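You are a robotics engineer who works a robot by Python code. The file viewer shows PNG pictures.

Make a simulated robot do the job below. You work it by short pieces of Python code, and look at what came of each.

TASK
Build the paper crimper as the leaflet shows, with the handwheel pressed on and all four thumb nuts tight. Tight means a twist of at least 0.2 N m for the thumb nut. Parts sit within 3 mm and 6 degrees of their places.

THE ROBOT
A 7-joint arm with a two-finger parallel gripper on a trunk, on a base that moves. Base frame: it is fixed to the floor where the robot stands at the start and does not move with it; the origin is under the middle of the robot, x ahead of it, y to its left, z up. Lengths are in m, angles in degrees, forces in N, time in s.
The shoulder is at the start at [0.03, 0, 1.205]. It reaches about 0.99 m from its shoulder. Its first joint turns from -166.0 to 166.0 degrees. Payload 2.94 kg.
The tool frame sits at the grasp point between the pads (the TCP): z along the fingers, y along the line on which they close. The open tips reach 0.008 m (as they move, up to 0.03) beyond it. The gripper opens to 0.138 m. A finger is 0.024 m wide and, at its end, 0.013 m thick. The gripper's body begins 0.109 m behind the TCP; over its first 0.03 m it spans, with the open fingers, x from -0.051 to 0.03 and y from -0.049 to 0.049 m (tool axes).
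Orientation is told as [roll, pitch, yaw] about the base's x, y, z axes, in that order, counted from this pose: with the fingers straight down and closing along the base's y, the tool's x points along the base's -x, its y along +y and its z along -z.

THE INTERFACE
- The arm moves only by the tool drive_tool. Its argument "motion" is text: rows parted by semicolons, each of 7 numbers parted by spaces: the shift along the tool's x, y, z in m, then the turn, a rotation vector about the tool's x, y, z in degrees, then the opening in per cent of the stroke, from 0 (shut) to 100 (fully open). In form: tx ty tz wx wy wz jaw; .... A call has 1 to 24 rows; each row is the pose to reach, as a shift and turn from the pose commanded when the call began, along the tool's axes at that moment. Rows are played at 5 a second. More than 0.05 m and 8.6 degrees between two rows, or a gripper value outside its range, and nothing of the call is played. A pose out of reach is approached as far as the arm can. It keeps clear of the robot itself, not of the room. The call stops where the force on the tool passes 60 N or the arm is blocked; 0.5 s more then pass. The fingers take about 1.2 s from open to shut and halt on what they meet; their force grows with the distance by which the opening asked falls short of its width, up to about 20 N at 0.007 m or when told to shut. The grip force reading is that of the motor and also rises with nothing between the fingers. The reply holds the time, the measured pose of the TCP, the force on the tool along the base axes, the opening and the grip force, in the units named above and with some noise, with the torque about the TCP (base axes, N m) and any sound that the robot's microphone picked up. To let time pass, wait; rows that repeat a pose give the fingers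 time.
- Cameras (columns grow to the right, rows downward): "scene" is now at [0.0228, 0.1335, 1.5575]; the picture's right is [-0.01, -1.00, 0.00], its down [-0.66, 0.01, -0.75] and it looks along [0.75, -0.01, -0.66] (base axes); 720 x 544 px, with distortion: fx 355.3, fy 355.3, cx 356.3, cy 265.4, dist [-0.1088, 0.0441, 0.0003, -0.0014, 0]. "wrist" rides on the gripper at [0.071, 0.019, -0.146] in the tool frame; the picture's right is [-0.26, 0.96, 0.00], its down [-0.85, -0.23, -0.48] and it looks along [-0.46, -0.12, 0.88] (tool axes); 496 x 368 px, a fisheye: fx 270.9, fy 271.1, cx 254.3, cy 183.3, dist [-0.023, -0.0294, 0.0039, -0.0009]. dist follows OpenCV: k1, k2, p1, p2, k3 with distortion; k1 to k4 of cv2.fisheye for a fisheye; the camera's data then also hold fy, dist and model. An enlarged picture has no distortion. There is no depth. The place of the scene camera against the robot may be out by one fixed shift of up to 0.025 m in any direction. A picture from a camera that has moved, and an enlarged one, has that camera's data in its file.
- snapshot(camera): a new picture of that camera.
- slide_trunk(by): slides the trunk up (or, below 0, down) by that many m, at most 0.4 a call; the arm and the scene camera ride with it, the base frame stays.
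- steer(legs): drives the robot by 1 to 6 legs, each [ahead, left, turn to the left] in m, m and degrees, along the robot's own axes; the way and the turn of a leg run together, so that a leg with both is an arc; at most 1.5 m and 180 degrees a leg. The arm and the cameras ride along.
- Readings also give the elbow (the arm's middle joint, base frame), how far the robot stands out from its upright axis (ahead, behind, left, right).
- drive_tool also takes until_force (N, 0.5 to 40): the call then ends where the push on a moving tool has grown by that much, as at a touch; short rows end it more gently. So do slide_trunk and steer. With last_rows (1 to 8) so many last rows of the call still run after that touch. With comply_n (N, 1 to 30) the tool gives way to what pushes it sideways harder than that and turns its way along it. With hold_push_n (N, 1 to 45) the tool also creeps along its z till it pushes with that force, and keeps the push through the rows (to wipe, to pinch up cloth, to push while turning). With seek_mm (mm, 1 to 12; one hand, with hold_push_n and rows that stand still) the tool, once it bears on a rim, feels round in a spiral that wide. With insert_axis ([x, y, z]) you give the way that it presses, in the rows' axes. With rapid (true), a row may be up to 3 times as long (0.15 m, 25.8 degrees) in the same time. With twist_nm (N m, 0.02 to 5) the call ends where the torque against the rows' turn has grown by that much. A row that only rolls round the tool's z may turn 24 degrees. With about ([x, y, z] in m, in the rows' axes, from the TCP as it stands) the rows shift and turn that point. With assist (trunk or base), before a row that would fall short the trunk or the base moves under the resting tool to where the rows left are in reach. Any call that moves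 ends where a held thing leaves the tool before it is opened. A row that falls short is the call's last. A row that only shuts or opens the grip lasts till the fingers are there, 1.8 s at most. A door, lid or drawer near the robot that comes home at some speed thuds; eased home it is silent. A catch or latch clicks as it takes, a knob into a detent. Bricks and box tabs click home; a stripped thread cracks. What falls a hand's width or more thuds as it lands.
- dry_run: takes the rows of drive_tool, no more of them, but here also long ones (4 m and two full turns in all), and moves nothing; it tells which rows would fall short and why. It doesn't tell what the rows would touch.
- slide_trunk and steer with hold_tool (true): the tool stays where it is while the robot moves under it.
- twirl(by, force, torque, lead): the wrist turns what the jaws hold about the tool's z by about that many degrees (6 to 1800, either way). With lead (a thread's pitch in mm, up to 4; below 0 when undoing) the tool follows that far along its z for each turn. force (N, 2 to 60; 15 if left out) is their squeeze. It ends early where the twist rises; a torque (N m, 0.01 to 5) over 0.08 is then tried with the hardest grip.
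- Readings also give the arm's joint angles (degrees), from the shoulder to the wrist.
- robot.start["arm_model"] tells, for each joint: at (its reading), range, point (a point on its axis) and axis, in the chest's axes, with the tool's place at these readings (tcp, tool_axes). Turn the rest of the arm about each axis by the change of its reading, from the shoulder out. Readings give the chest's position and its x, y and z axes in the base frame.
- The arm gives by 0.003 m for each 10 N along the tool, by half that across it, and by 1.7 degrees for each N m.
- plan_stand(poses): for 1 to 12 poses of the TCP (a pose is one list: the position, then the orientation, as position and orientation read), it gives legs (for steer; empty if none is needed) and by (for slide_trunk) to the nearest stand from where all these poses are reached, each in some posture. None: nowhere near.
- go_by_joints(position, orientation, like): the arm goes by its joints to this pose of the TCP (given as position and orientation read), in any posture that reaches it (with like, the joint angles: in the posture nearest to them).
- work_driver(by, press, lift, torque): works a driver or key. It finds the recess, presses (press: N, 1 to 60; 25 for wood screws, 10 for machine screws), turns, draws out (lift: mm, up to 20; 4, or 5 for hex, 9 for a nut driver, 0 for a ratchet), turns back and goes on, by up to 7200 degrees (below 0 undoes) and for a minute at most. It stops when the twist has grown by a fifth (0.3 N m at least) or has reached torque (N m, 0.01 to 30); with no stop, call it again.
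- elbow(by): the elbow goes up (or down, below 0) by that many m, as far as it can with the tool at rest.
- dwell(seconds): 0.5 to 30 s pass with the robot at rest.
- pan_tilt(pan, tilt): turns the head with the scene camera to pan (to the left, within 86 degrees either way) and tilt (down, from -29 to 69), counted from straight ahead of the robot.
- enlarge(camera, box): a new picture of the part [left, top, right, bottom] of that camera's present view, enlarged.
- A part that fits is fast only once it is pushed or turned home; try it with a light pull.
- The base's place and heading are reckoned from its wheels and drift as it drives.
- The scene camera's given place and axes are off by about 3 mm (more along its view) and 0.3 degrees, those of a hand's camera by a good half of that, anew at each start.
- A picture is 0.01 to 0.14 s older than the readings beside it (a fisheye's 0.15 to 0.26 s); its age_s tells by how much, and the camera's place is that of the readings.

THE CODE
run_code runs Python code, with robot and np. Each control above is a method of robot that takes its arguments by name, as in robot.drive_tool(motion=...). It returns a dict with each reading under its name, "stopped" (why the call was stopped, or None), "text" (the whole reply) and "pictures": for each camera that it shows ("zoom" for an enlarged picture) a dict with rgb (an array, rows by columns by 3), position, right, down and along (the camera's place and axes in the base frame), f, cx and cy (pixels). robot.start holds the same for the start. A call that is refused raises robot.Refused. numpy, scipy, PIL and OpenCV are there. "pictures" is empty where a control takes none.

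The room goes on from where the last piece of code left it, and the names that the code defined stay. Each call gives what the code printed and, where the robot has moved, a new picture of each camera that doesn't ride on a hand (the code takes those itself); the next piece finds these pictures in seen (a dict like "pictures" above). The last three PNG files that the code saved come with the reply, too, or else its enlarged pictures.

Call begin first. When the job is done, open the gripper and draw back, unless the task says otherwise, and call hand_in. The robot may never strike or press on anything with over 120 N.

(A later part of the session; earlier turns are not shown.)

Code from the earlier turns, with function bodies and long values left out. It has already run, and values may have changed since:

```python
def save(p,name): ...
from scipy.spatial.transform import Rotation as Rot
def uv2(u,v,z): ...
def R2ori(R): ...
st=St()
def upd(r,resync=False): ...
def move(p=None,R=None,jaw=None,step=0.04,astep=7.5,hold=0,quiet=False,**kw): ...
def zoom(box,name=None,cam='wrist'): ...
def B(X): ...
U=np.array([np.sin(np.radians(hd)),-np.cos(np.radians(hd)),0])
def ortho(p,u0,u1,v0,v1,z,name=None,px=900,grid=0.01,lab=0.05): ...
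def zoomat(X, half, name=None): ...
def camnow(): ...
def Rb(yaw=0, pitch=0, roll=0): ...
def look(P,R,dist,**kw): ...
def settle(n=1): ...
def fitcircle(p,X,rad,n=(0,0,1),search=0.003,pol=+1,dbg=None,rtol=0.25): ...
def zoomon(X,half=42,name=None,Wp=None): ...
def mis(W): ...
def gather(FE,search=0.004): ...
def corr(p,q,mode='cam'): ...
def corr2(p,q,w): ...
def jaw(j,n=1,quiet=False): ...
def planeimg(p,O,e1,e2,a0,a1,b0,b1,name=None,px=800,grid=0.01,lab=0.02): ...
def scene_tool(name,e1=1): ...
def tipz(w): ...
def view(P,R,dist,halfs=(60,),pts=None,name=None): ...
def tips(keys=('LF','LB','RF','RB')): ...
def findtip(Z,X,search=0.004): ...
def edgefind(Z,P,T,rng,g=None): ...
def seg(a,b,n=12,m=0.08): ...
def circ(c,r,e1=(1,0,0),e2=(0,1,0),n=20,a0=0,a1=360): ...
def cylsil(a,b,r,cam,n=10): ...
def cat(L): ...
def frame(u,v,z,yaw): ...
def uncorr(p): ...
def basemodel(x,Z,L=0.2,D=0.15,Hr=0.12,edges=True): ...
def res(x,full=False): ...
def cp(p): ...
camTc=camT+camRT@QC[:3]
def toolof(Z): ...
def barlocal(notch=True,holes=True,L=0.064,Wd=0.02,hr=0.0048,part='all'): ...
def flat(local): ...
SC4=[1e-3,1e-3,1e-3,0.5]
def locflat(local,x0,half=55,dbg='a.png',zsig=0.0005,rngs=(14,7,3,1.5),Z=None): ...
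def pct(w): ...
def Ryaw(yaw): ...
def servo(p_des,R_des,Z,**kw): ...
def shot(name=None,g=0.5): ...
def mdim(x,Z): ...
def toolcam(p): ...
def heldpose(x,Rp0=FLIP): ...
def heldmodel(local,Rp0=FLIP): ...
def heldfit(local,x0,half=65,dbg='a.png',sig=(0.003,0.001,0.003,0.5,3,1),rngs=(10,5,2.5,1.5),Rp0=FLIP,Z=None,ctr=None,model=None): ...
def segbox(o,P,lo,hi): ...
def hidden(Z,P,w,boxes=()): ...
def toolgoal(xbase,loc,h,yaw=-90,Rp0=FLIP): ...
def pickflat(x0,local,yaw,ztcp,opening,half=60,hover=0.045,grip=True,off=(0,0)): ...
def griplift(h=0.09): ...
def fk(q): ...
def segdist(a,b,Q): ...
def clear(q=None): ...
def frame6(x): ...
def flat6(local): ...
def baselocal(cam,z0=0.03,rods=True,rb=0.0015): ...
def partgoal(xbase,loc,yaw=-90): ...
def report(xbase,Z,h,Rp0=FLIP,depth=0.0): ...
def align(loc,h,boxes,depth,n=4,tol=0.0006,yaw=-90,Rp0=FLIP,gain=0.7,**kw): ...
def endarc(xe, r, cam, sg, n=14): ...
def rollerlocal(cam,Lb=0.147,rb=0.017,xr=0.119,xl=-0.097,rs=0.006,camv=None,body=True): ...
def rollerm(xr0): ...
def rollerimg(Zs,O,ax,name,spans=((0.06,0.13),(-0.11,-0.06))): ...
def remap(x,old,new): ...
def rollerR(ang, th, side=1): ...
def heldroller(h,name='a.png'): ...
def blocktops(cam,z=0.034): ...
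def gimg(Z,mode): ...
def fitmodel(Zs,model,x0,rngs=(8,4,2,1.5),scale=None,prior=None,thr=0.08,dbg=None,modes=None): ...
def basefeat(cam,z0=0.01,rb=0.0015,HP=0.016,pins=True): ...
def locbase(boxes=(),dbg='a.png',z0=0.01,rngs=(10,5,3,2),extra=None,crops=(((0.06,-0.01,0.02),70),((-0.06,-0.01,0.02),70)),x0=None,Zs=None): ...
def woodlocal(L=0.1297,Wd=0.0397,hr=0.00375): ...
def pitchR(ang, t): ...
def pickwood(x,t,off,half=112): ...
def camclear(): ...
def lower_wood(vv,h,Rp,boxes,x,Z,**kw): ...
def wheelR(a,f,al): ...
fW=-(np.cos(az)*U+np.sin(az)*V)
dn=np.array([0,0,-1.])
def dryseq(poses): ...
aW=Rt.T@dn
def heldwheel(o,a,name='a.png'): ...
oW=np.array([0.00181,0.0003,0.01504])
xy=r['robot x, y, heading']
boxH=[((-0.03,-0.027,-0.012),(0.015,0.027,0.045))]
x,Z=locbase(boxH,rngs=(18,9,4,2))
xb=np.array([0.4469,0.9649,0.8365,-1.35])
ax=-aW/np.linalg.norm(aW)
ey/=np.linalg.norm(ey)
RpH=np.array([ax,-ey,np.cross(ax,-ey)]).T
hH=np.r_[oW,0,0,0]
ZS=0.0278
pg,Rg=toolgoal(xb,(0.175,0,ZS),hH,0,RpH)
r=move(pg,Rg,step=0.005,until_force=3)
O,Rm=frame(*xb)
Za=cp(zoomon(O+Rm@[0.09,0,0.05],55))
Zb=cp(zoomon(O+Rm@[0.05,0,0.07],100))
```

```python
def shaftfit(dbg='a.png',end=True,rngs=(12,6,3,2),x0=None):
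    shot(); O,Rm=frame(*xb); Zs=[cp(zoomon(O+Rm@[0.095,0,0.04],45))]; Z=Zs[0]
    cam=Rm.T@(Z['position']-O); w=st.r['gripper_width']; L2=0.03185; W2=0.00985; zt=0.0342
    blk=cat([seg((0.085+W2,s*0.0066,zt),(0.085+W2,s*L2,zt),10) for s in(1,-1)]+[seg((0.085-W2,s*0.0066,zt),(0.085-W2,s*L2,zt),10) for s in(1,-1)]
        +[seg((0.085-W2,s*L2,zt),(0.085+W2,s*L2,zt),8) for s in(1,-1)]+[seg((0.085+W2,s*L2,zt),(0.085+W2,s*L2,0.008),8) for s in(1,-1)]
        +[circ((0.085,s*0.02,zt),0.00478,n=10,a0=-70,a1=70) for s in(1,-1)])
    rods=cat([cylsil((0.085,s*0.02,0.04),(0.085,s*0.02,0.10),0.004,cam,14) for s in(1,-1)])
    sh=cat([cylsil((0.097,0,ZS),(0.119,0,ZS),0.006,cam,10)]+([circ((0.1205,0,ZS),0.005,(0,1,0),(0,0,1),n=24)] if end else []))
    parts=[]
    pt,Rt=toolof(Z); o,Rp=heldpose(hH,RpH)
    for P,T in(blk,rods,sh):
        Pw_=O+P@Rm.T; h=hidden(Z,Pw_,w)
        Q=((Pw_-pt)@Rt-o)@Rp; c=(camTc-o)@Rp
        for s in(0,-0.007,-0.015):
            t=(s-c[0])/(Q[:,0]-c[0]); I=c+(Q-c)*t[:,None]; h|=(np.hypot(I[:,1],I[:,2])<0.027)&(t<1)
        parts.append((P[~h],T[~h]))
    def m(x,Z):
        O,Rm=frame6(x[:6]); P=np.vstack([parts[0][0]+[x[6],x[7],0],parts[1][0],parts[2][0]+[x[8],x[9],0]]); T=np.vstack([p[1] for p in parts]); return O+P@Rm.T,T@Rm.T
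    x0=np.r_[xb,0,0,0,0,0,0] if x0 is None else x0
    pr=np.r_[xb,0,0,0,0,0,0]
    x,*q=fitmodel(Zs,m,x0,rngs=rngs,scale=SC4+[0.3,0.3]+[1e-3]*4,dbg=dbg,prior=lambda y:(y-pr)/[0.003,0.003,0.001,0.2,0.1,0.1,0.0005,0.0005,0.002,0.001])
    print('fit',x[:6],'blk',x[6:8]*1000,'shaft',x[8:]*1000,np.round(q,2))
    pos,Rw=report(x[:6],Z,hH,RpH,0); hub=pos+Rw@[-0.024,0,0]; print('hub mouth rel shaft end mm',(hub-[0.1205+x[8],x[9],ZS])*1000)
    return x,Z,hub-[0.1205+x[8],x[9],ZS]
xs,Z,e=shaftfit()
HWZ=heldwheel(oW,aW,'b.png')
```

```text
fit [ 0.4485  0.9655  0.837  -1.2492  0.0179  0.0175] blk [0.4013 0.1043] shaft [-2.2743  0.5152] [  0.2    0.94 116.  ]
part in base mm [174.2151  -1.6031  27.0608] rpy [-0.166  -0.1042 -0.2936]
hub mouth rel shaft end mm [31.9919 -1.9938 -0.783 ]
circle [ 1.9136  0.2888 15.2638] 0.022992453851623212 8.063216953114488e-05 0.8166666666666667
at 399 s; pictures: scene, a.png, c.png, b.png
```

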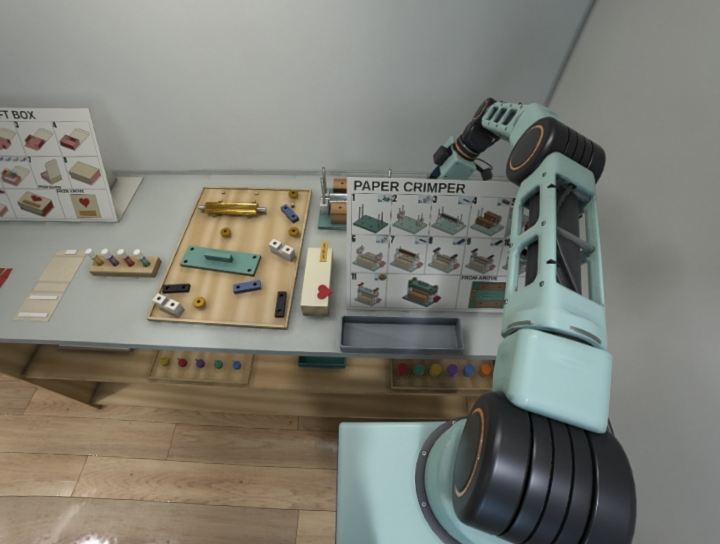

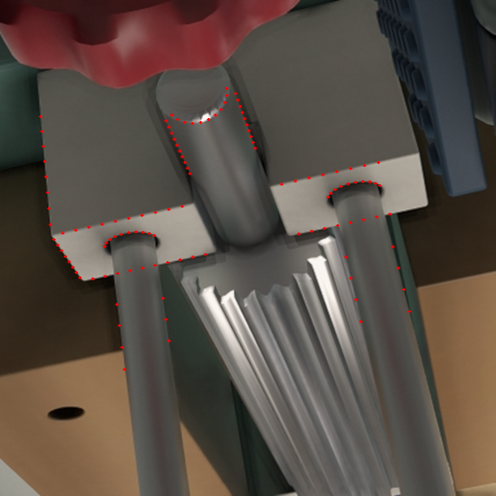

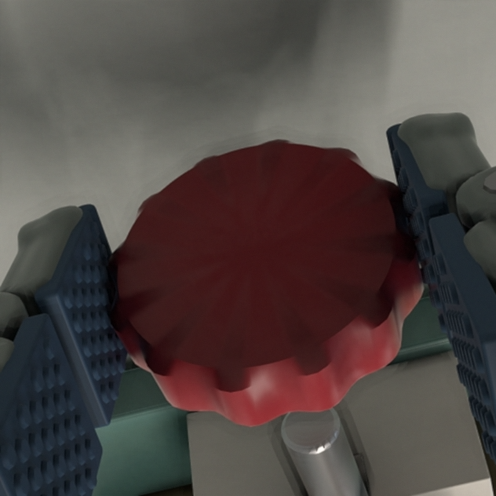

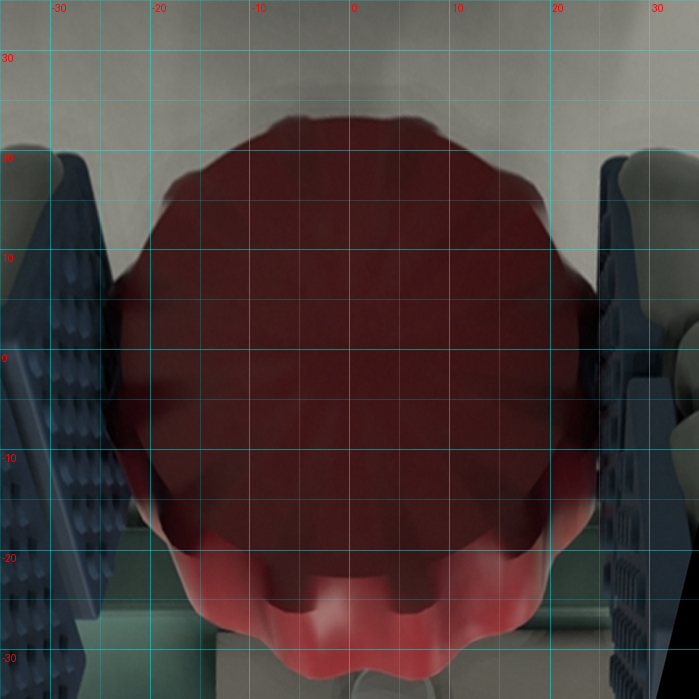

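```python
Zt=st.Zs[0]; O,Rm=frame6(x if len(x)==6 else np.r_[xb,0,0])
print(B(Zt['position']),Rm.T@(Zt['position']-O))
a=planeimg(Zt,O+Rm@[0,0,0.0277],Rm[:,0],Rm[:,1],0.07,0.13,-0.035,0.035,px=700,grid=0.005,lab=0.01)
b=planeimg(Zt,O+Rm@[0,0,0.0342],Rm[:,0],Rm[:,1],0.07,0.13,-0.035,0.035,px=700,grid=0.005,lab=0.01)
save(np.hstack([a,b]),'a.png')
O,Rm=frame6(xs[:6])
a=planeimg(Z,O+Rm@[0.1205,0,0],Rm[:,1],Rm[:,2],-0.012,0.012,0.016,0.040,px=600,grid=0.002,lab=0.004)
b=planeimg(Z,O+Rm@[0.0953,0,0],Rm[:,1],Rm[:,2],-0.012,0.012,0.016,0.040,px=600,grid=0.002,lab=0.004)
save(np.hstack([a,b]),'b.png'); print(Rm.T@(Z['position']-O))
```

```text
[0.6311 0.9307 1.1876] [ 0.1849 -0.0298  0.3514]
[ 0.3045 -0.0213  0.1455]
at 399 s; pictures: a.png, b.png
```

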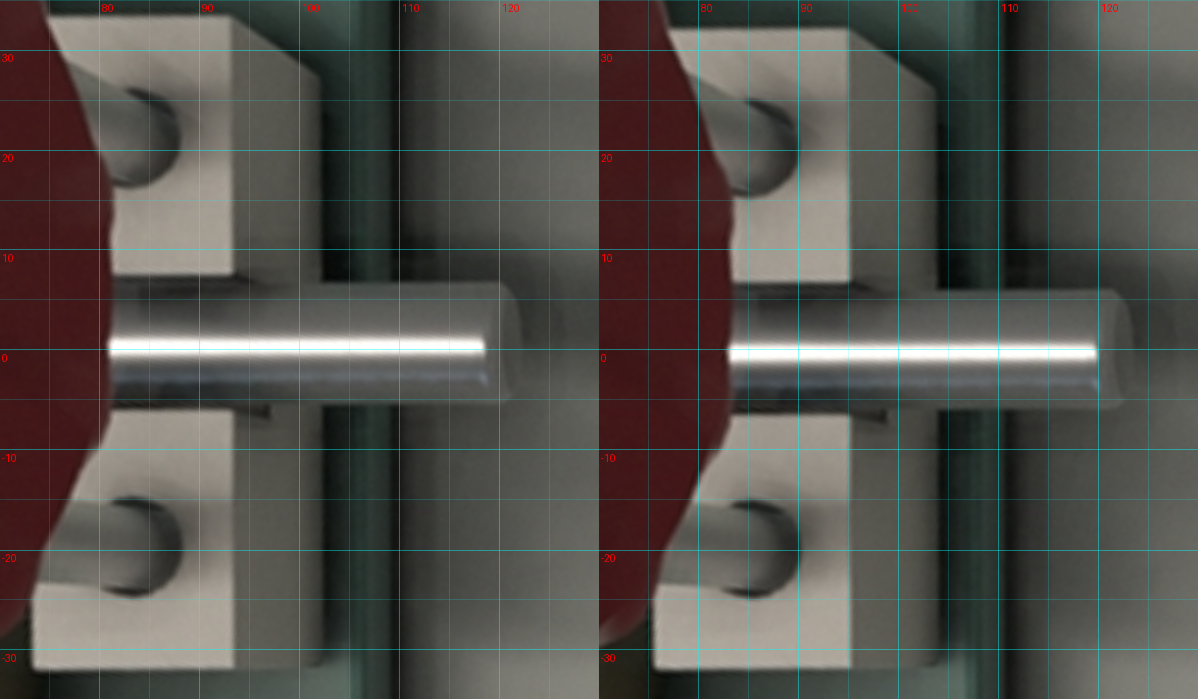

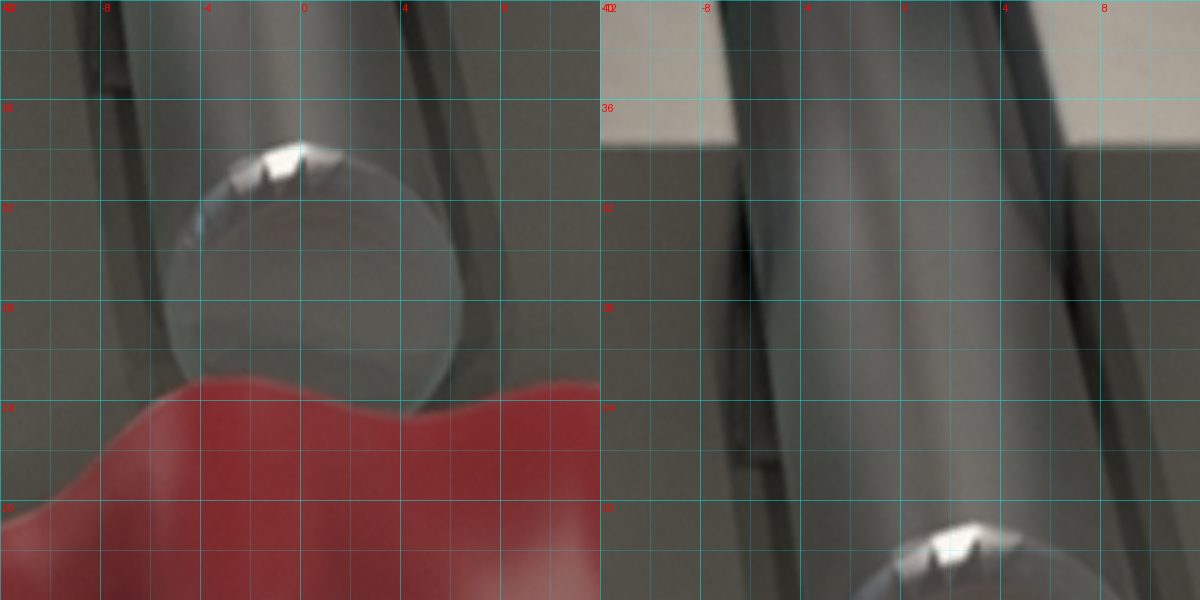

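```python
xb=np.array([0.4482,0.9654,0.8369,-1.3]); ZS=0.0277; hH=np.r_[0.0019,0.0003,0.0152,0,0,0]
def hubgoal(x,gap): return toolgoal(x[:6],(0.1208+0.024+gap,0.0005,ZS),hH,0,RpH)
def hubalign(gap,x,Z,n=5,tol=0.0004):
    for i in range(n):
        pg,Rg=hubgoal(x,gap); pt,Rt=toolof(Z); d=pg-pt; g=1.0 if i==0 else 0.6
        ex=frame(*xb)[1][:,0]; d=ex*(d@ex)+(d-ex*(d@ex))*g
        r=move(st.cp+d,Rot.from_rotvec(0.7*Rot.from_matrix(Rg@Rt.T).as_rotvec()).as_matrix()@st.cR,step=0.003,quiet=True,until_force=3)
        if r['stopped']: print('stopped',r['stopped']); break
        x,Z,e=shaftfit(end=False,rngs=(8,4,2)); e=e+[x[8],x[9]-0.0005,0]
        if np.hypot(e[1],e[2])<tol: break
    return x,Z
xs,Z=hubalign(0.012,xs,Z,n=1)
xs,Z=hubalign(0.004,xs,Z)
print(st.r['mean force'],clear())
```

```text
fit [ 0.4479  0.9661  0.8369 -1.2733  0.0036  0.02  ] blk [0.3604 0.0876] shaft [-0.0001  0.4764] [ 0.16  0.94 95.  ]
part in base mm [157.4618   0.3792  27.5555] rpy [0.0769 0.0854 0.1828]
hub mouth rel shaft end mm [12.9642 -0.1721 -0.1087]
fit [ 0.4486  0.9652  0.8374 -1.2442  0.0278  0.0201] blk [0.395  0.1237] shaft [0. 0.] [ 0.22  0.9  92.  ]
part in base mm [148.1549   1.236   28.1197] rpy [0.0963 0.1731 0.189 ]
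hub mouth rel shaft end mm [3.6573 1.1583 0.4922]
fit [ 0.4487  0.9652  0.8373 -1.2651  0.019   0.0189] blk [0.3762 0.1115] shaft [0. 0.] [ 0.2   0.92 91.  ]
part in base mm [148.2589   1.2027  28.1124] rpy [0.0808 0.1334 0.1658]
hub mouth rel shaft end mm [3.7613 1.1348 0.4683]
fit [ 0.4482  0.9657  0.8357 -1.2625  0.012   0.0223] blk [0.3814 0.0928] shaft [0. 0.] [ 0.16  0.97 89.  ]
part in base mm [149.8656   0.2742  28.2186] rpy [ 0.0746  0.0531 -0.3135]
hub mouth rel shaft end mm [5.3681 0.4072 0.5412]
fit [ 0.4487  0.9656  0.8364 -1.267   0.0105  0.0187] blk [0.3536 0.0857] shaft [0. 0.] [ 0.15  0.97 88.  ]
part in base mm [148.4182   0.2223  27.5435] rpy [ 0.0513  0.0579 -0.2566]
hub mouth rel shaft end mm [ 3.9207  0.3315 -0.132 ]
[0.19, -0.06, -0.12] {'upper': np.float64(0.242), 'fore': np.float64(0.102), 'hand': np.float64(0.163), 'cam': np.float64(0.17), 'wrist': array([0.717, 0.959, 1.125]), 'elbow': array([0.699, 0.638, 1.268])}
at 405 s; pictures: scene, a.png
```

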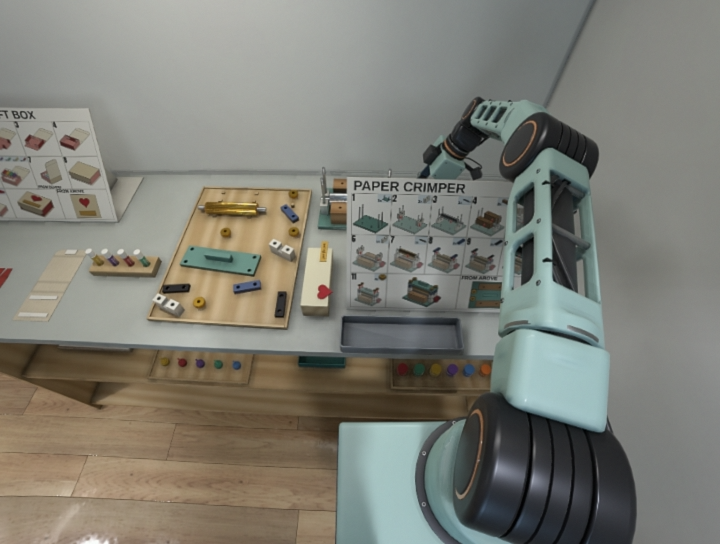

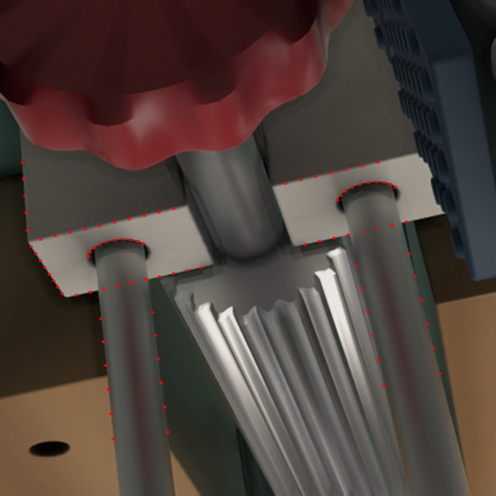

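```python
EX=frame(*xb)[1][:,0]; EY=frame(*xb)[1][:,1]
def Fb(): return np.round(frame(*xb)[1].T@np.array(st.r.get('mean force',st.r['wrist_force'])),2)
def rollergap(Z,x,name):
    O,Rm=frame6(x[:6]); return planeimg(Z,O+Rm@[0,0,ZS+0.0168],Rm[:,1],-Rm[:,0],-0.03,0.03,-0.10,-0.05,name,px=600,grid=0.005,lab=0.01)
g0=rollergap(Z,xs,None)
r=move(st.cp-EX*0.013,step=0.001,until_force=5); print(r['text'])
xs,Z,e=shaftfit(end=False,rngs=(8,4,2)); print(Fb())
save(np.hstack([g0,rollergap(Z,xs,None)]),'b.png')
```

```text
!! stopped in row 11: the force on the tool changed by as much as was asked; the commanded pose now lies on the row's line, as far along as the tool got []
t 408.2 p [ 1.1229 -0.1307  0.8795] o [0.0, -25.1, 113.4] F [0.0, 0.4, 0.3] T [0.02, 0.01, -0.03] w 0.0499 gf 19.9 stop stopped in row 11: the force on the tool changed by as much as was asked; the commanded pose now lies on the row's line, as far along as the tool got
t: 408.2
position: [1.1229, -0.1307, 0.8795]
orientation: [0.0, -25.1, 113.4]
wrist_force: [0.0, 0.4, 0.3]
wrist_torque: [0.02, 0.01, -0.03]
gripper_width: 0.0499
finger_force: 19.9
joint angles: [17.7, 77.9, 20.8, 44.4, 5.0, 62.8, -102.1]
elbow: [0.8731, -0.3607, 1.2684]
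joints allow a turn about the tool's z of: [290.0, -80.0]
trunk travel left (down, up): [-0.446, 0.007]
robot x, y, heading: [0.4942, -0.4432, 25.9]
stands out: [0.748, 0.283, 0.283, 0.283]
chest position: [0.493, -0.4388, 1.2257]
chest axes: [[0.8973, 0.4415, 0.0], [-0.4415, 0.8973, 0.0], [0.0, 0.0, 1.0]]
head pan, tilt: [0.0, 55.1]
stopped in row 11: the force on the tool changed by as much as was asked; the commanded pose now lies on the row's line, as far along as the tool got
fit [ 0.448   0.965   0.8367 -1.1746  0.0523 -0.0014] blk [0.3281 0.0821] shaft [0. 0.] [ 0.2   0.93 90.  ]
part in base mm [141.2861   0.3097  28.5274] rpy [ 0.0825 -0.2069  0.1013]
hub mouth rel shaft end mm [-3.2115  0.269   0.7408]
[-0.21  0.2   0.85]
at 409 s; pictures: scene, a.png, b.png
```

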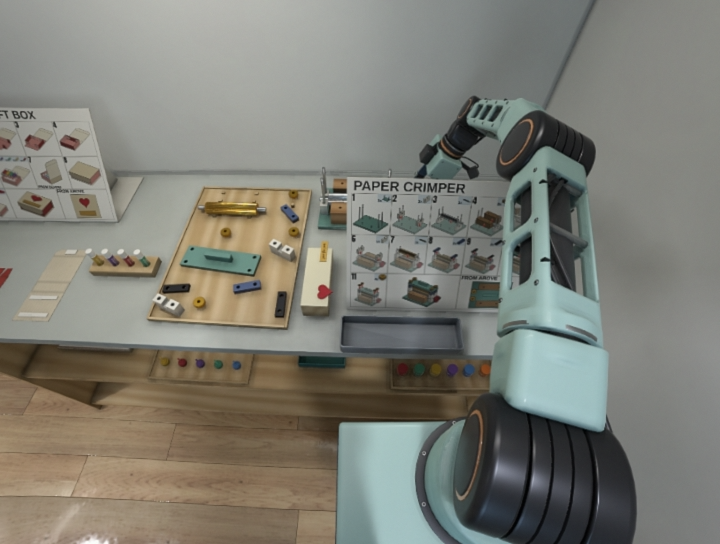

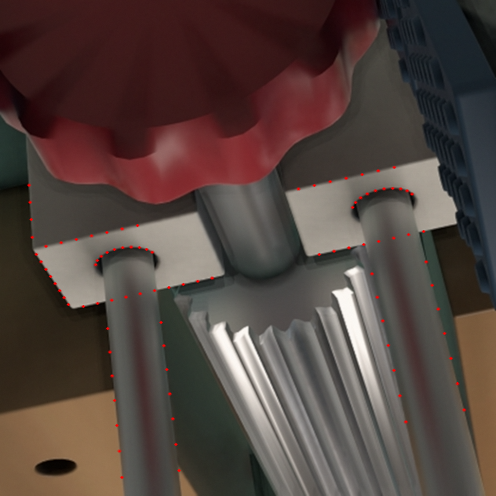

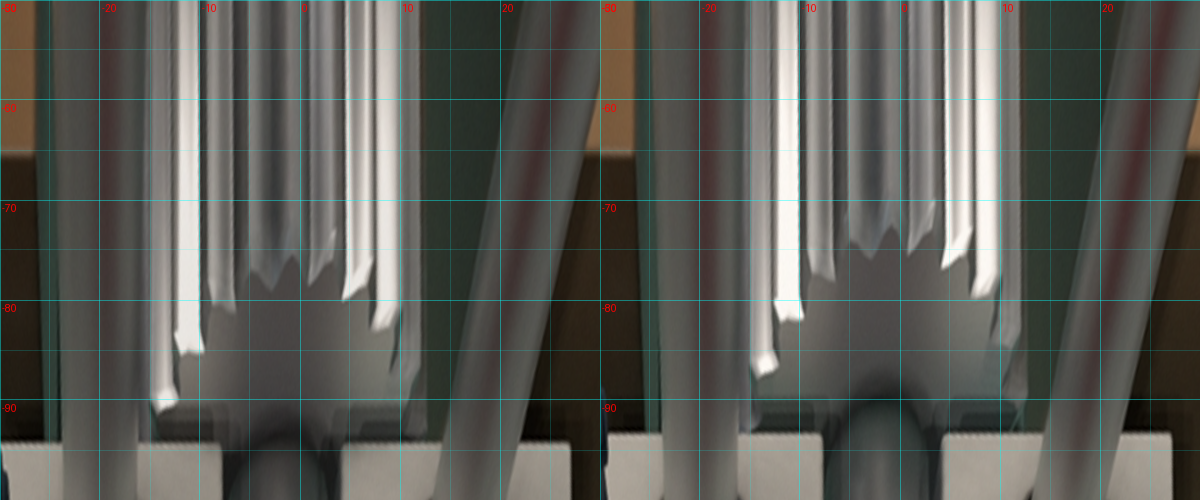

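```python
r=move(st.cp+EX*0.0005+[0,0,-0.0009],step=0.001,hold=1)
xs,Z,e=shaftfit(end=False,rngs=(8,4,2)); print(Fb())
r=move(st.cp-EX*0.008,step=0.0007,until_force=8)
xs,Z,e=shaftfit(end=False,rngs=(8,4,2)); print(Fb())
save(np.hstack([g0,rollergap(Z,xs,None)]),'b.png')
```

```text
t 409.3 p [ 1.1233 -0.1311  0.8795] o [-0.2, -24.9, 114.0] F [1.0, 0.2, 3.6] T [0.08, 0.02, -0.01] w 0.0499 gf 19.5 stop None
fit [ 0.4477  0.9648  0.8364 -1.2711  0.0149  0.028 ] blk [0.382 0.079] shaft [0. 0.] [ 0.17  0.95 92.  ]
part in base mm [141.0882   0.3063  28.218 ] rpy [ 0.1624 -0.0695  0.1708]
hub mouth rel shaft end mm [-3.4095  0.2365  0.4888]
[ 0.02 -0.21  3.94]
t 412.4 p [ 1.1209 -0.1248  0.8792] o [-0.2, -24.8, 113.9] F [0.5, -1.5, 4.7] T [0.11, 0.06, 0.0] w 0.0499 gf 19.9 stop None
fit [ 0.4478  0.9651  0.8367 -1.2443  0.0169  0.0224] blk [0.343  0.0549] shaft [0. 0.] [ 0.18  0.92 85.  ]
part in base mm [134.5839   0.3944  27.8992] rpy [ 0.1839 -0.1213  0.1535]
hub mouth rel shaft end mm [-9.9138  0.3319  0.1484]
[ 1.12 -0.12  3.99]
at 413 s; pictures: scene, a.png, b.png
```

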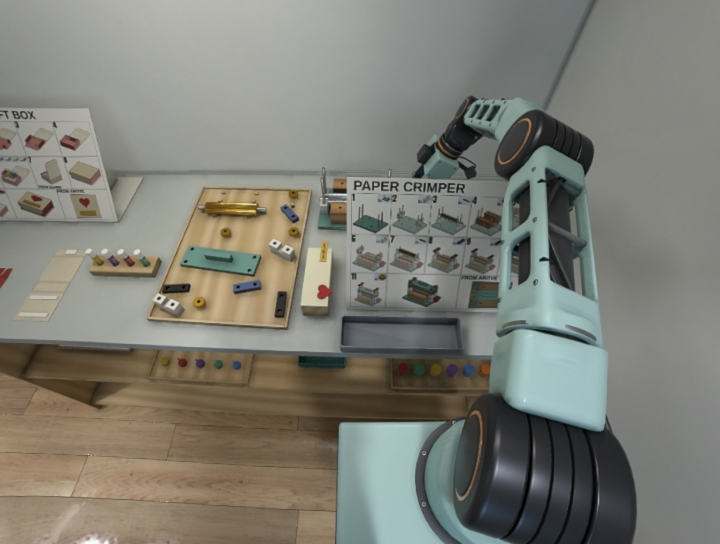

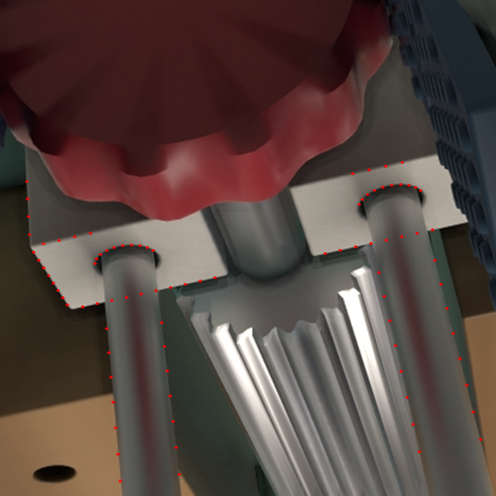

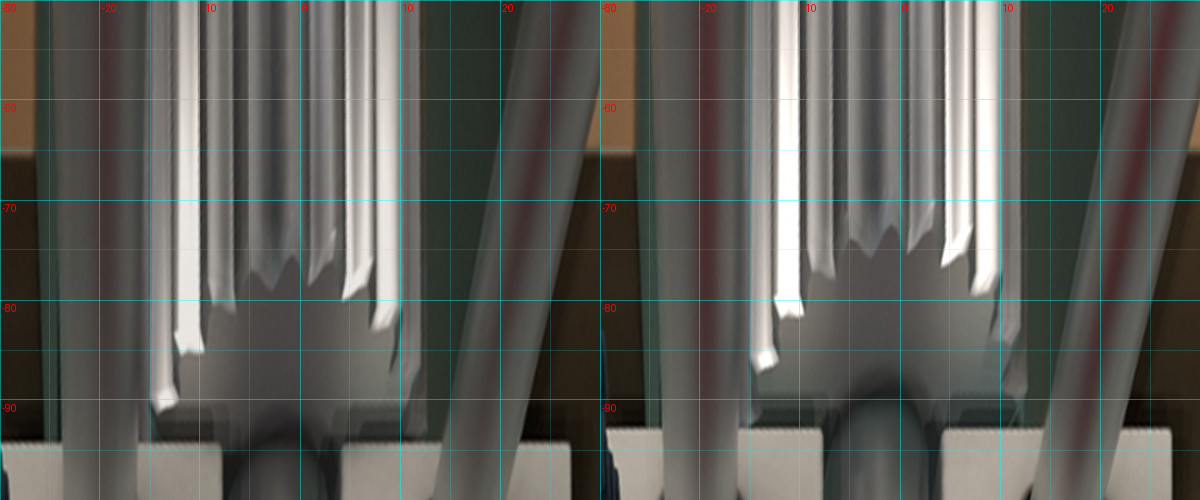

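```python
r=move(st.cp+[0,0,0.0006],step=0.001,hold=1)
r=move(st.cp-EX*0.014,step=0.0007,until_force=10); print([l for l in r['text'].split('\n') if 'sound' in l or 'click' in l or 'heard' in l])
xs,Z,e=shaftfit(end=False,rngs=(8,4,2)); print(Fb())
HWZ=heldwheel(hH[:3],aW,'b.png')
```

```text
t 413.4 p [ 1.1208 -0.1245  0.8792] o [-0.2, -24.8, 114.0] F [0.0, -1.0, 4.4] T [0.12, 0.03, -0.02] w 0.0499 gf 19.5 stop None
t 417.6 p [ 1.1161 -0.1156  0.8786] o [-0.1, -24.6, 113.8] F [2.5, -4.2, 4.6] T [0.05, 0.05, 0.05] w 0.0499 gf 19.1 stop None
['heard: snap']
fit [ 0.448   0.9643  0.836  -1.2276  0.0251  0.0264] blk [0.344  0.0409] shaft [0. 0.] [ 0.17  0.9  62.  ]
part in base mm [124.1314   0.2727  28.3171] rpy [ 0.154  -0.3382  0.1625]
hub mouth rel shaft end mm [-20.3659   0.2067   0.4755]
[5.64 0.1  4.04]
circle [ 2.0025  0.2631 15.4216] 0.02289509436181245 6.792036399404854e-05 0.8833333333333333
at 419 s; pictures: scene, a.png, c.png, b.png
```

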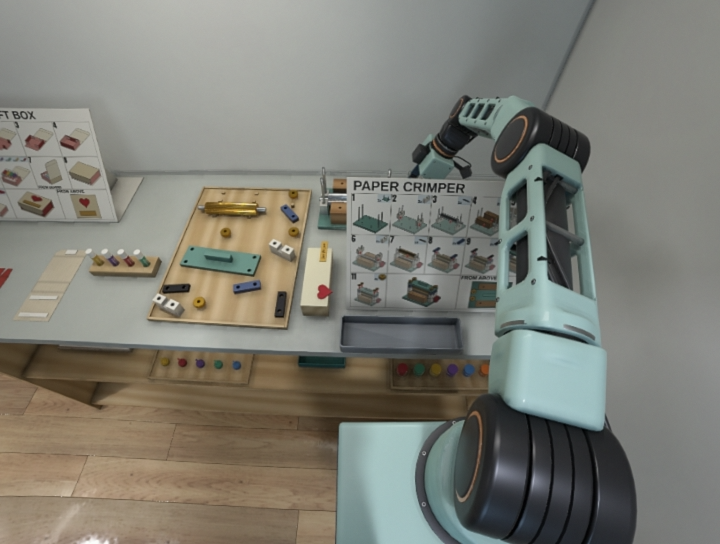

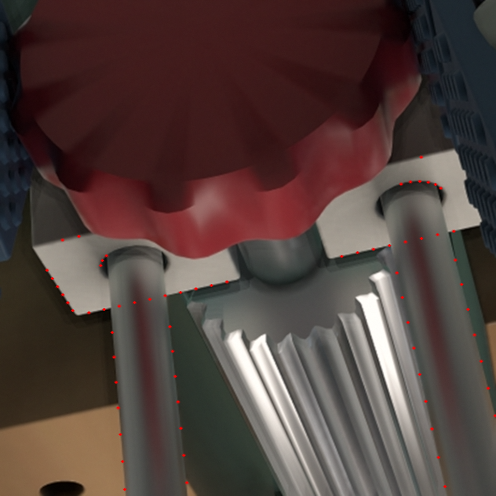

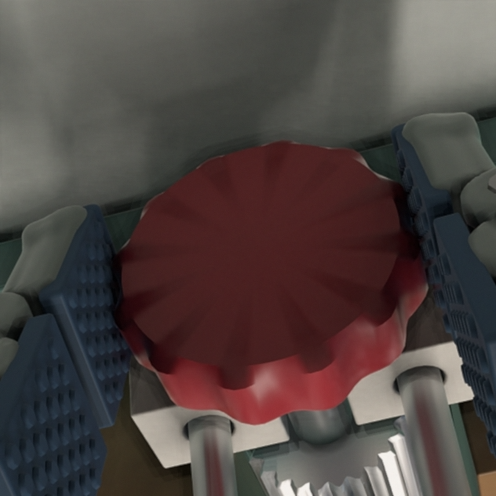

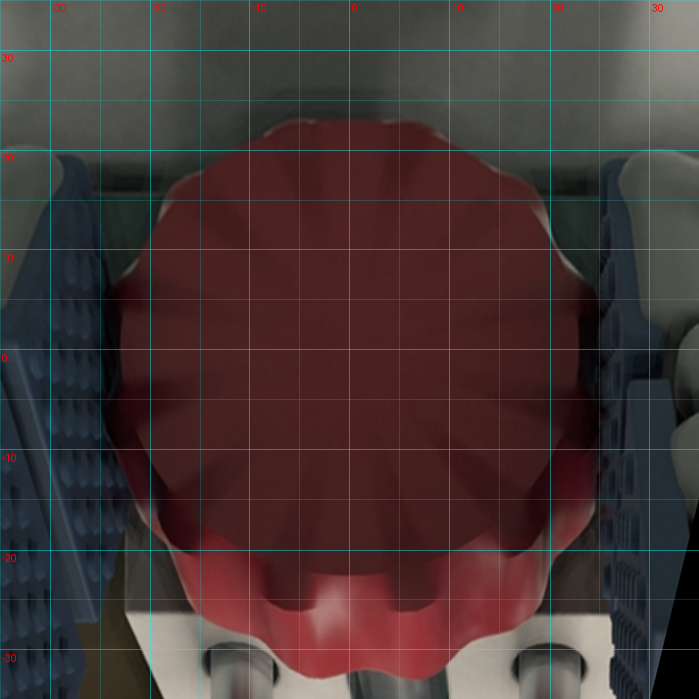

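```python
def heard(r): return [l for l in r['text'].split('\n') if 'heard' in l]
r=move(st.cp-EX*0.0015,step=0.0005,hold=2); print(heard(r))
xs,Z,e=shaftfit(end=False,rngs=(8,4,2)); print(Fb()); g1=rollergap(Z,xs,None)
r=move(st.cp+EX*0.004+[0,0,0.0004],step=0.0007,hold=2); print(heard(r))
xs,Z,e=shaftfit(end=False,rngs=(8,4,2)); print(Fb()); g2=rollergap(Z,xs,None)
save(np.hstack([g0,g1,g2]),'b.png')
```

```text
t 419.7 p [ 1.116  -0.1155  0.8787] o [-0.2, -24.4, 113.9] F [4.0, -7.5, 4.5] T [-0.03, 0.02, 0.03] w 0.0499 gf 19.5 stop None
[]
fit [ 0.4477  0.9648  0.8362 -1.2427  0.0075  0.0279] blk [0.3421 0.0208] shaft [0. 0.] [ 0.18  0.95 61.  ]
part in base mm [124.0369   0.2237  28.3205] rpy [ 0.1451 -0.5165  0.1184]
hub mouth rel shaft end mm [-20.4599   0.1763   0.4042]
[ 8.48 -0.46  4.23]
t 421.9 p [ 1.116  -0.1155  0.8787] o [-0.2, -24.4, 113.8] F [1.6, -2.4, 2.9] T [-0.08, -0.05, -0.03] w 0.0499 gf 19.6 stop None
[]
fit [ 0.4486  0.9648  0.8363 -1.2213  0.0251  0.0289] blk [0.3604 0.0186] shaft [0. 0.] [ 0.19  0.97 64.  ]
part in base mm [124.1458   0.1954  28.3419] rpy [ 0.0958 -0.479   0.0967]
hub mouth rel shaft end mm [-20.3512   0.1569   0.4413]
[ 2.83 -0.05  2.56]
at 422 s; pictures: scene, a.png, b.png
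```

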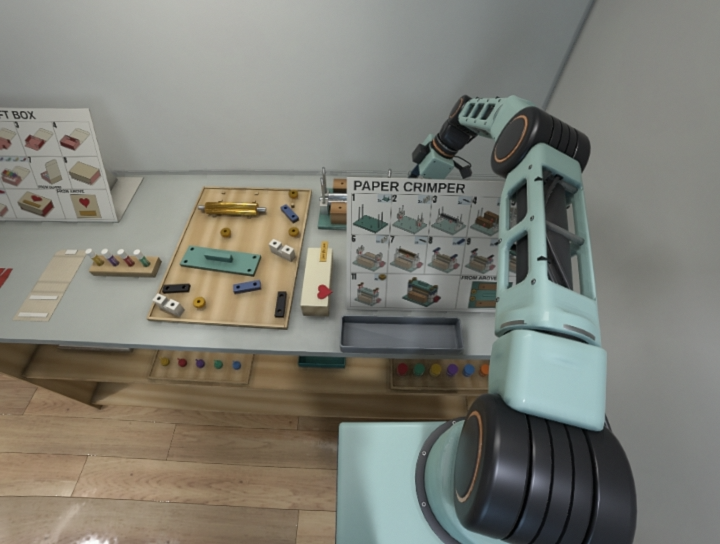

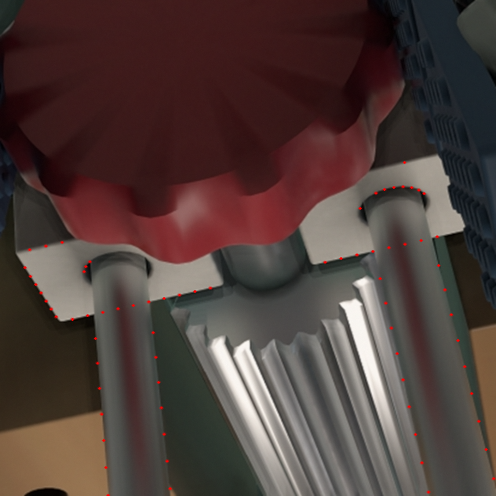

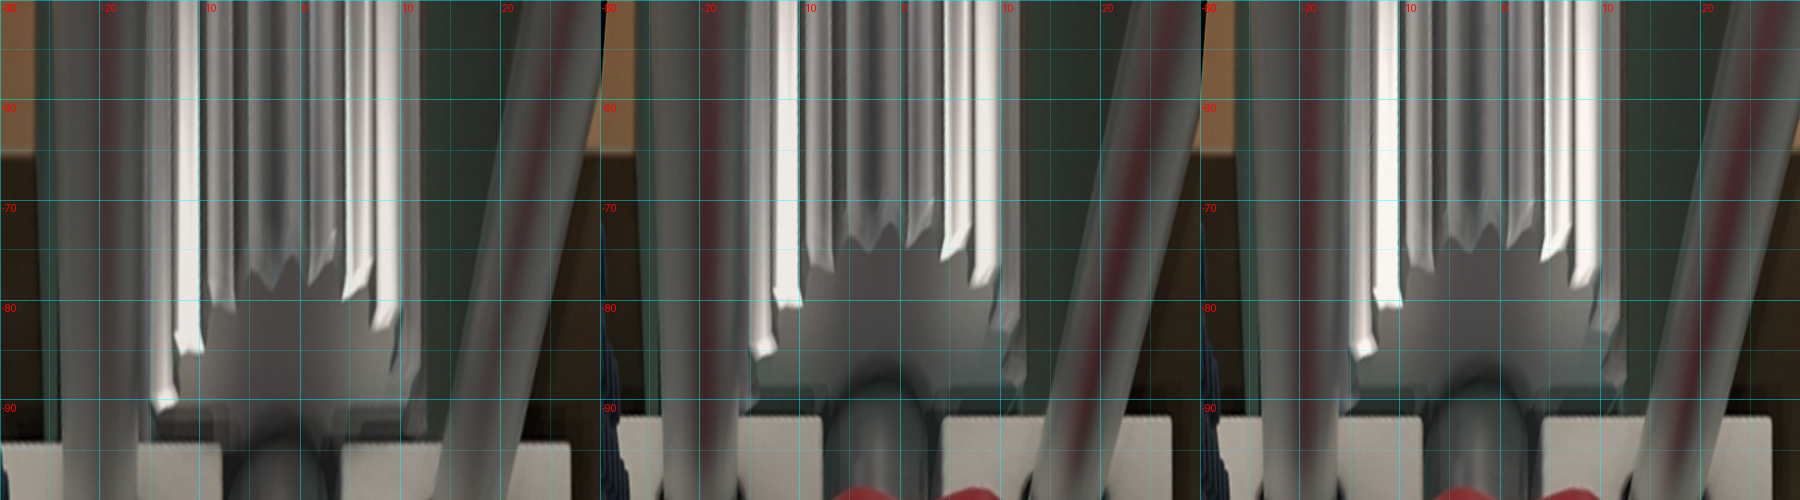

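```python
for i in range(7):
    r=move(st.cp+EX*0.0012,step=0.0006,hold=1,quiet=True)
    xs,Z,e=shaftfit(end=False,rngs=(8,4,2)); print(Fb(),heard(r))
    pos,_=report(xs[:6],Z,hH,RpH)
    if pos[0]>0.1260: break
save(np.hstack([g0,g1,rollergap(Z,xs,None)]),'b.png')
```

```text
fit [ 0.4488  0.9647  0.8363 -1.2213  0.0236  0.0291] blk [0.3667 0.016 ] shaft [0. 0.] [ 0.17  0.98 64.  ]
part in base mm [124.174    0.209   28.3442] rpy [ 0.0771 -0.4547  0.0872]
hub mouth rel shaft end mm [-20.323    0.1744   0.4539]
[1.69 0.3  2.52] []
part in base mm [124.174    0.209   28.3442] rpy [ 0.0771 -0.4547  0.0872]
fit [ 0.4489  0.9646  0.8365 -1.2285  0.0238  0.0277] blk [0.3606 0.0456] shaft [0. 0.] [ 0.18  0.97 61.  ]
part in base mm [124.0946   0.2944  28.1879] rpy [ 0.1045 -0.3412  0.0566]
hub mouth rel shaft end mm [-20.4028   0.2726   0.3451]
[-0.12  0.16  2.73] []
part in base mm [124.0946   0.2944  28.1879] rpy [ 0.1045 -0.3412  0.0566]
fit [ 0.4491  0.9651  0.8369 -1.1885  0.0523  0.0158] blk [0.2754 0.0898] shaft [0. 0.] [ 0.17  0.95 66.  ]
part in base mm [125.2495   0.2021  28.6159] rpy [ 0.1077 -0.2588  0.1378]
hub mouth rel shaft end mm [-19.248    0.1462   0.8076]
[-1.95  0.26  2.77] []
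part in base mm [125.2495   0.2021  28.6159] rpy [ 0.1077 -0.2588  0.1378]
fit [ 0.4485  0.9646  0.8372 -1.2273  0.0326  0.012 ] blk [0.2993 0.0464] shaft [0. 0.] [ 0.22  0.9  61.  ]
part in base mm [125.5034   0.3394  28.2792] rpy [ 0.0806 -0.1758  0.1821]
hub mouth rel shaft end mm [-18.9942   0.2649   0.5056]
[-2.09  0.12  2.73] []
part in base mm [125.5034   0.3394  28.2792] rpy [ 0.0806 -0.1758  0.1821]
fit [ 0.4484  0.9655  0.837  -1.1937  0.0395  0.0209] blk [0.273  0.1034] shaft [0. 0.] [ 0.18  0.92 66.  ]
part in base mm [126.6185   0.4029  28.3109] rpy [ 0.1167 -0.1343  0.0773]
hub mouth rel shaft end mm [-17.8793   0.3723   0.5548]
[-2.7   0.46  2.87] []
part in base mm [126.6185   0.4029  28.3109] rpy [ 0.1167 -0.1343  0.0773]
at 429 s; pictures: scene, a.png, b.png
```

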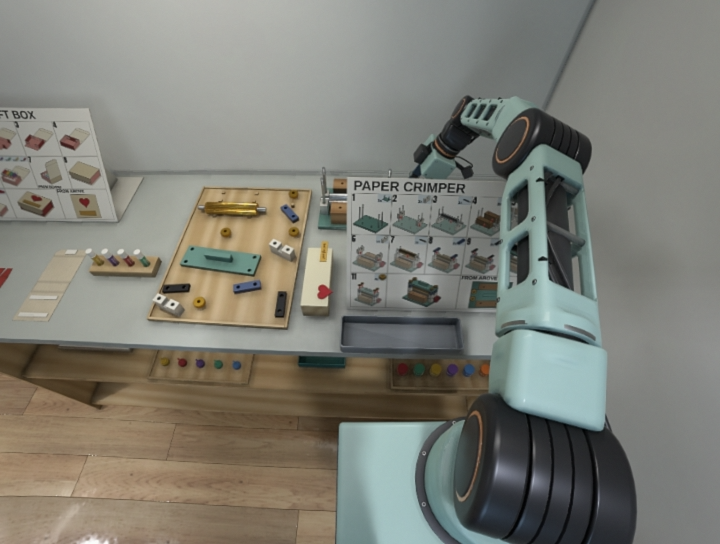

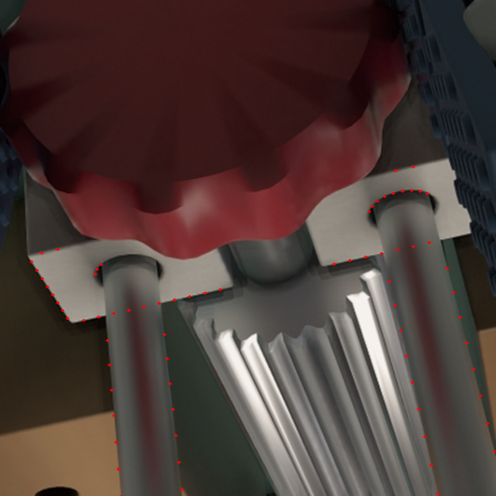

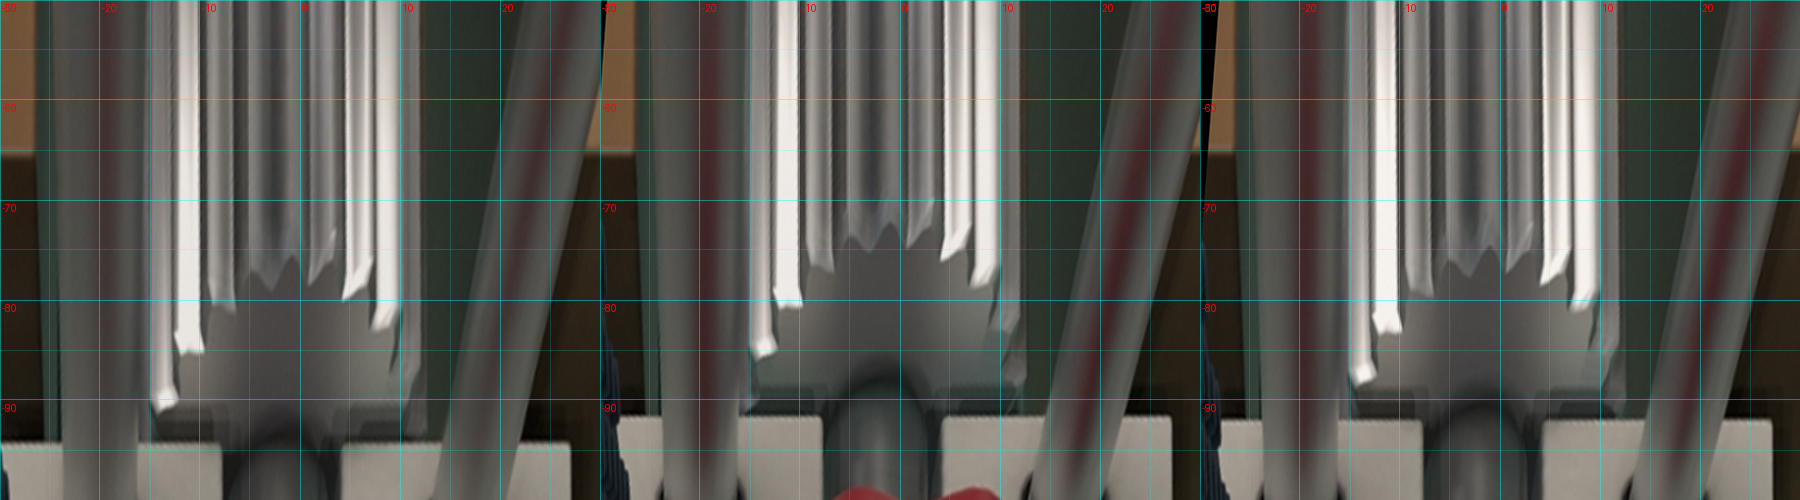

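```python
r=move(st.cp-EX*0.0015+[0,0,0.0005],step=0.0008,hold=2)
r=jaw(pct(0.068))
r=move(st.cp-st.cR[:,2]*0.05,step=0.008,until_force=4); print(clear())
r=move(st.cp+[0,0,0.10],step=0.02)
move(uv2(0.56,0.95,1.05),Rb(88),quiet=True)
move(uv2(0.55,0.945,1.03),Rb(0),jaw=100,quiet=True); print(clear(),camclear())
x,Z=locbase(); O,Rm=frame6(x); Z=cp(zoomon(O+Rm@[0.09,0,0.03],60)); print(Rm.T@(Z['position']-O))
planeimg(Z,O+Rm@[0,0,ZS],Rm[:,0],Rm[:,1],0.05,0.14,-0.04,0.04,'b.png',px=900,grid=0.005,lab=0.01); save(st.W,'c.png')
```

```text
t 429.7 p [ 1.1189 -0.1176  0.8797] o [-0.2, -24.8, 113.8] F [0.6, -0.3, 2.6] T [0.09, 0.05, -0.06] w 0.0499 gf 19.9 stop None
t 430.5 p [ 1.1177 -0.1178  0.8789] o [-0.1, -24.8, 113.8] F [0.0, -0.9, 0.3] T [0.02, 0.0, 0.0] w 0.0685 gf 0.1 stop None
t 432.9 p [ 1.1258 -0.136   0.9238] o [-0.2, -24.8, 113.8] F [0.4, -0.4, -0.2] T [0.0, -0.01, 0.0] w 0.0685 gf 0.0 stop None
{'upper': np.float64(0.269), 'fore': np.float64(0.139), 'hand': np.float64(0.164), 'cam': np.float64(0.153), 'wrist': array([0.714, 0.96 , 1.171]), 'elbow': array([0.699, 0.633, 1.299])}
t 434.4 p [ 1.1273 -0.1371  1.0246] o [-0.2, -24.8, 113.8] F [-0.1, -0.2, 0.6] T [0.02, 0.04, -0.03] w 0.0685 gf 0.0 stop None
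{'upper': np.float64(0.363), 'fore': np.float64(0.245), 'hand': np.float64(0.147), 'cam': np.float64(0.121), 'wrist': array([0.552, 0.947, 1.299]), 'elbow': array([0.568, 0.609, 1.394])} 0.101
base [ 0.4478  0.9655  0.8356 -1.1709 -0.0169 -0.0136] d [-0.425   0.0526 -1.2772] [  0.32   0.81 203.  ]
[ 0.0855 -0.0878  0.3391]
at 439 s; pictures: scene, a.png, b.png, c.png
```

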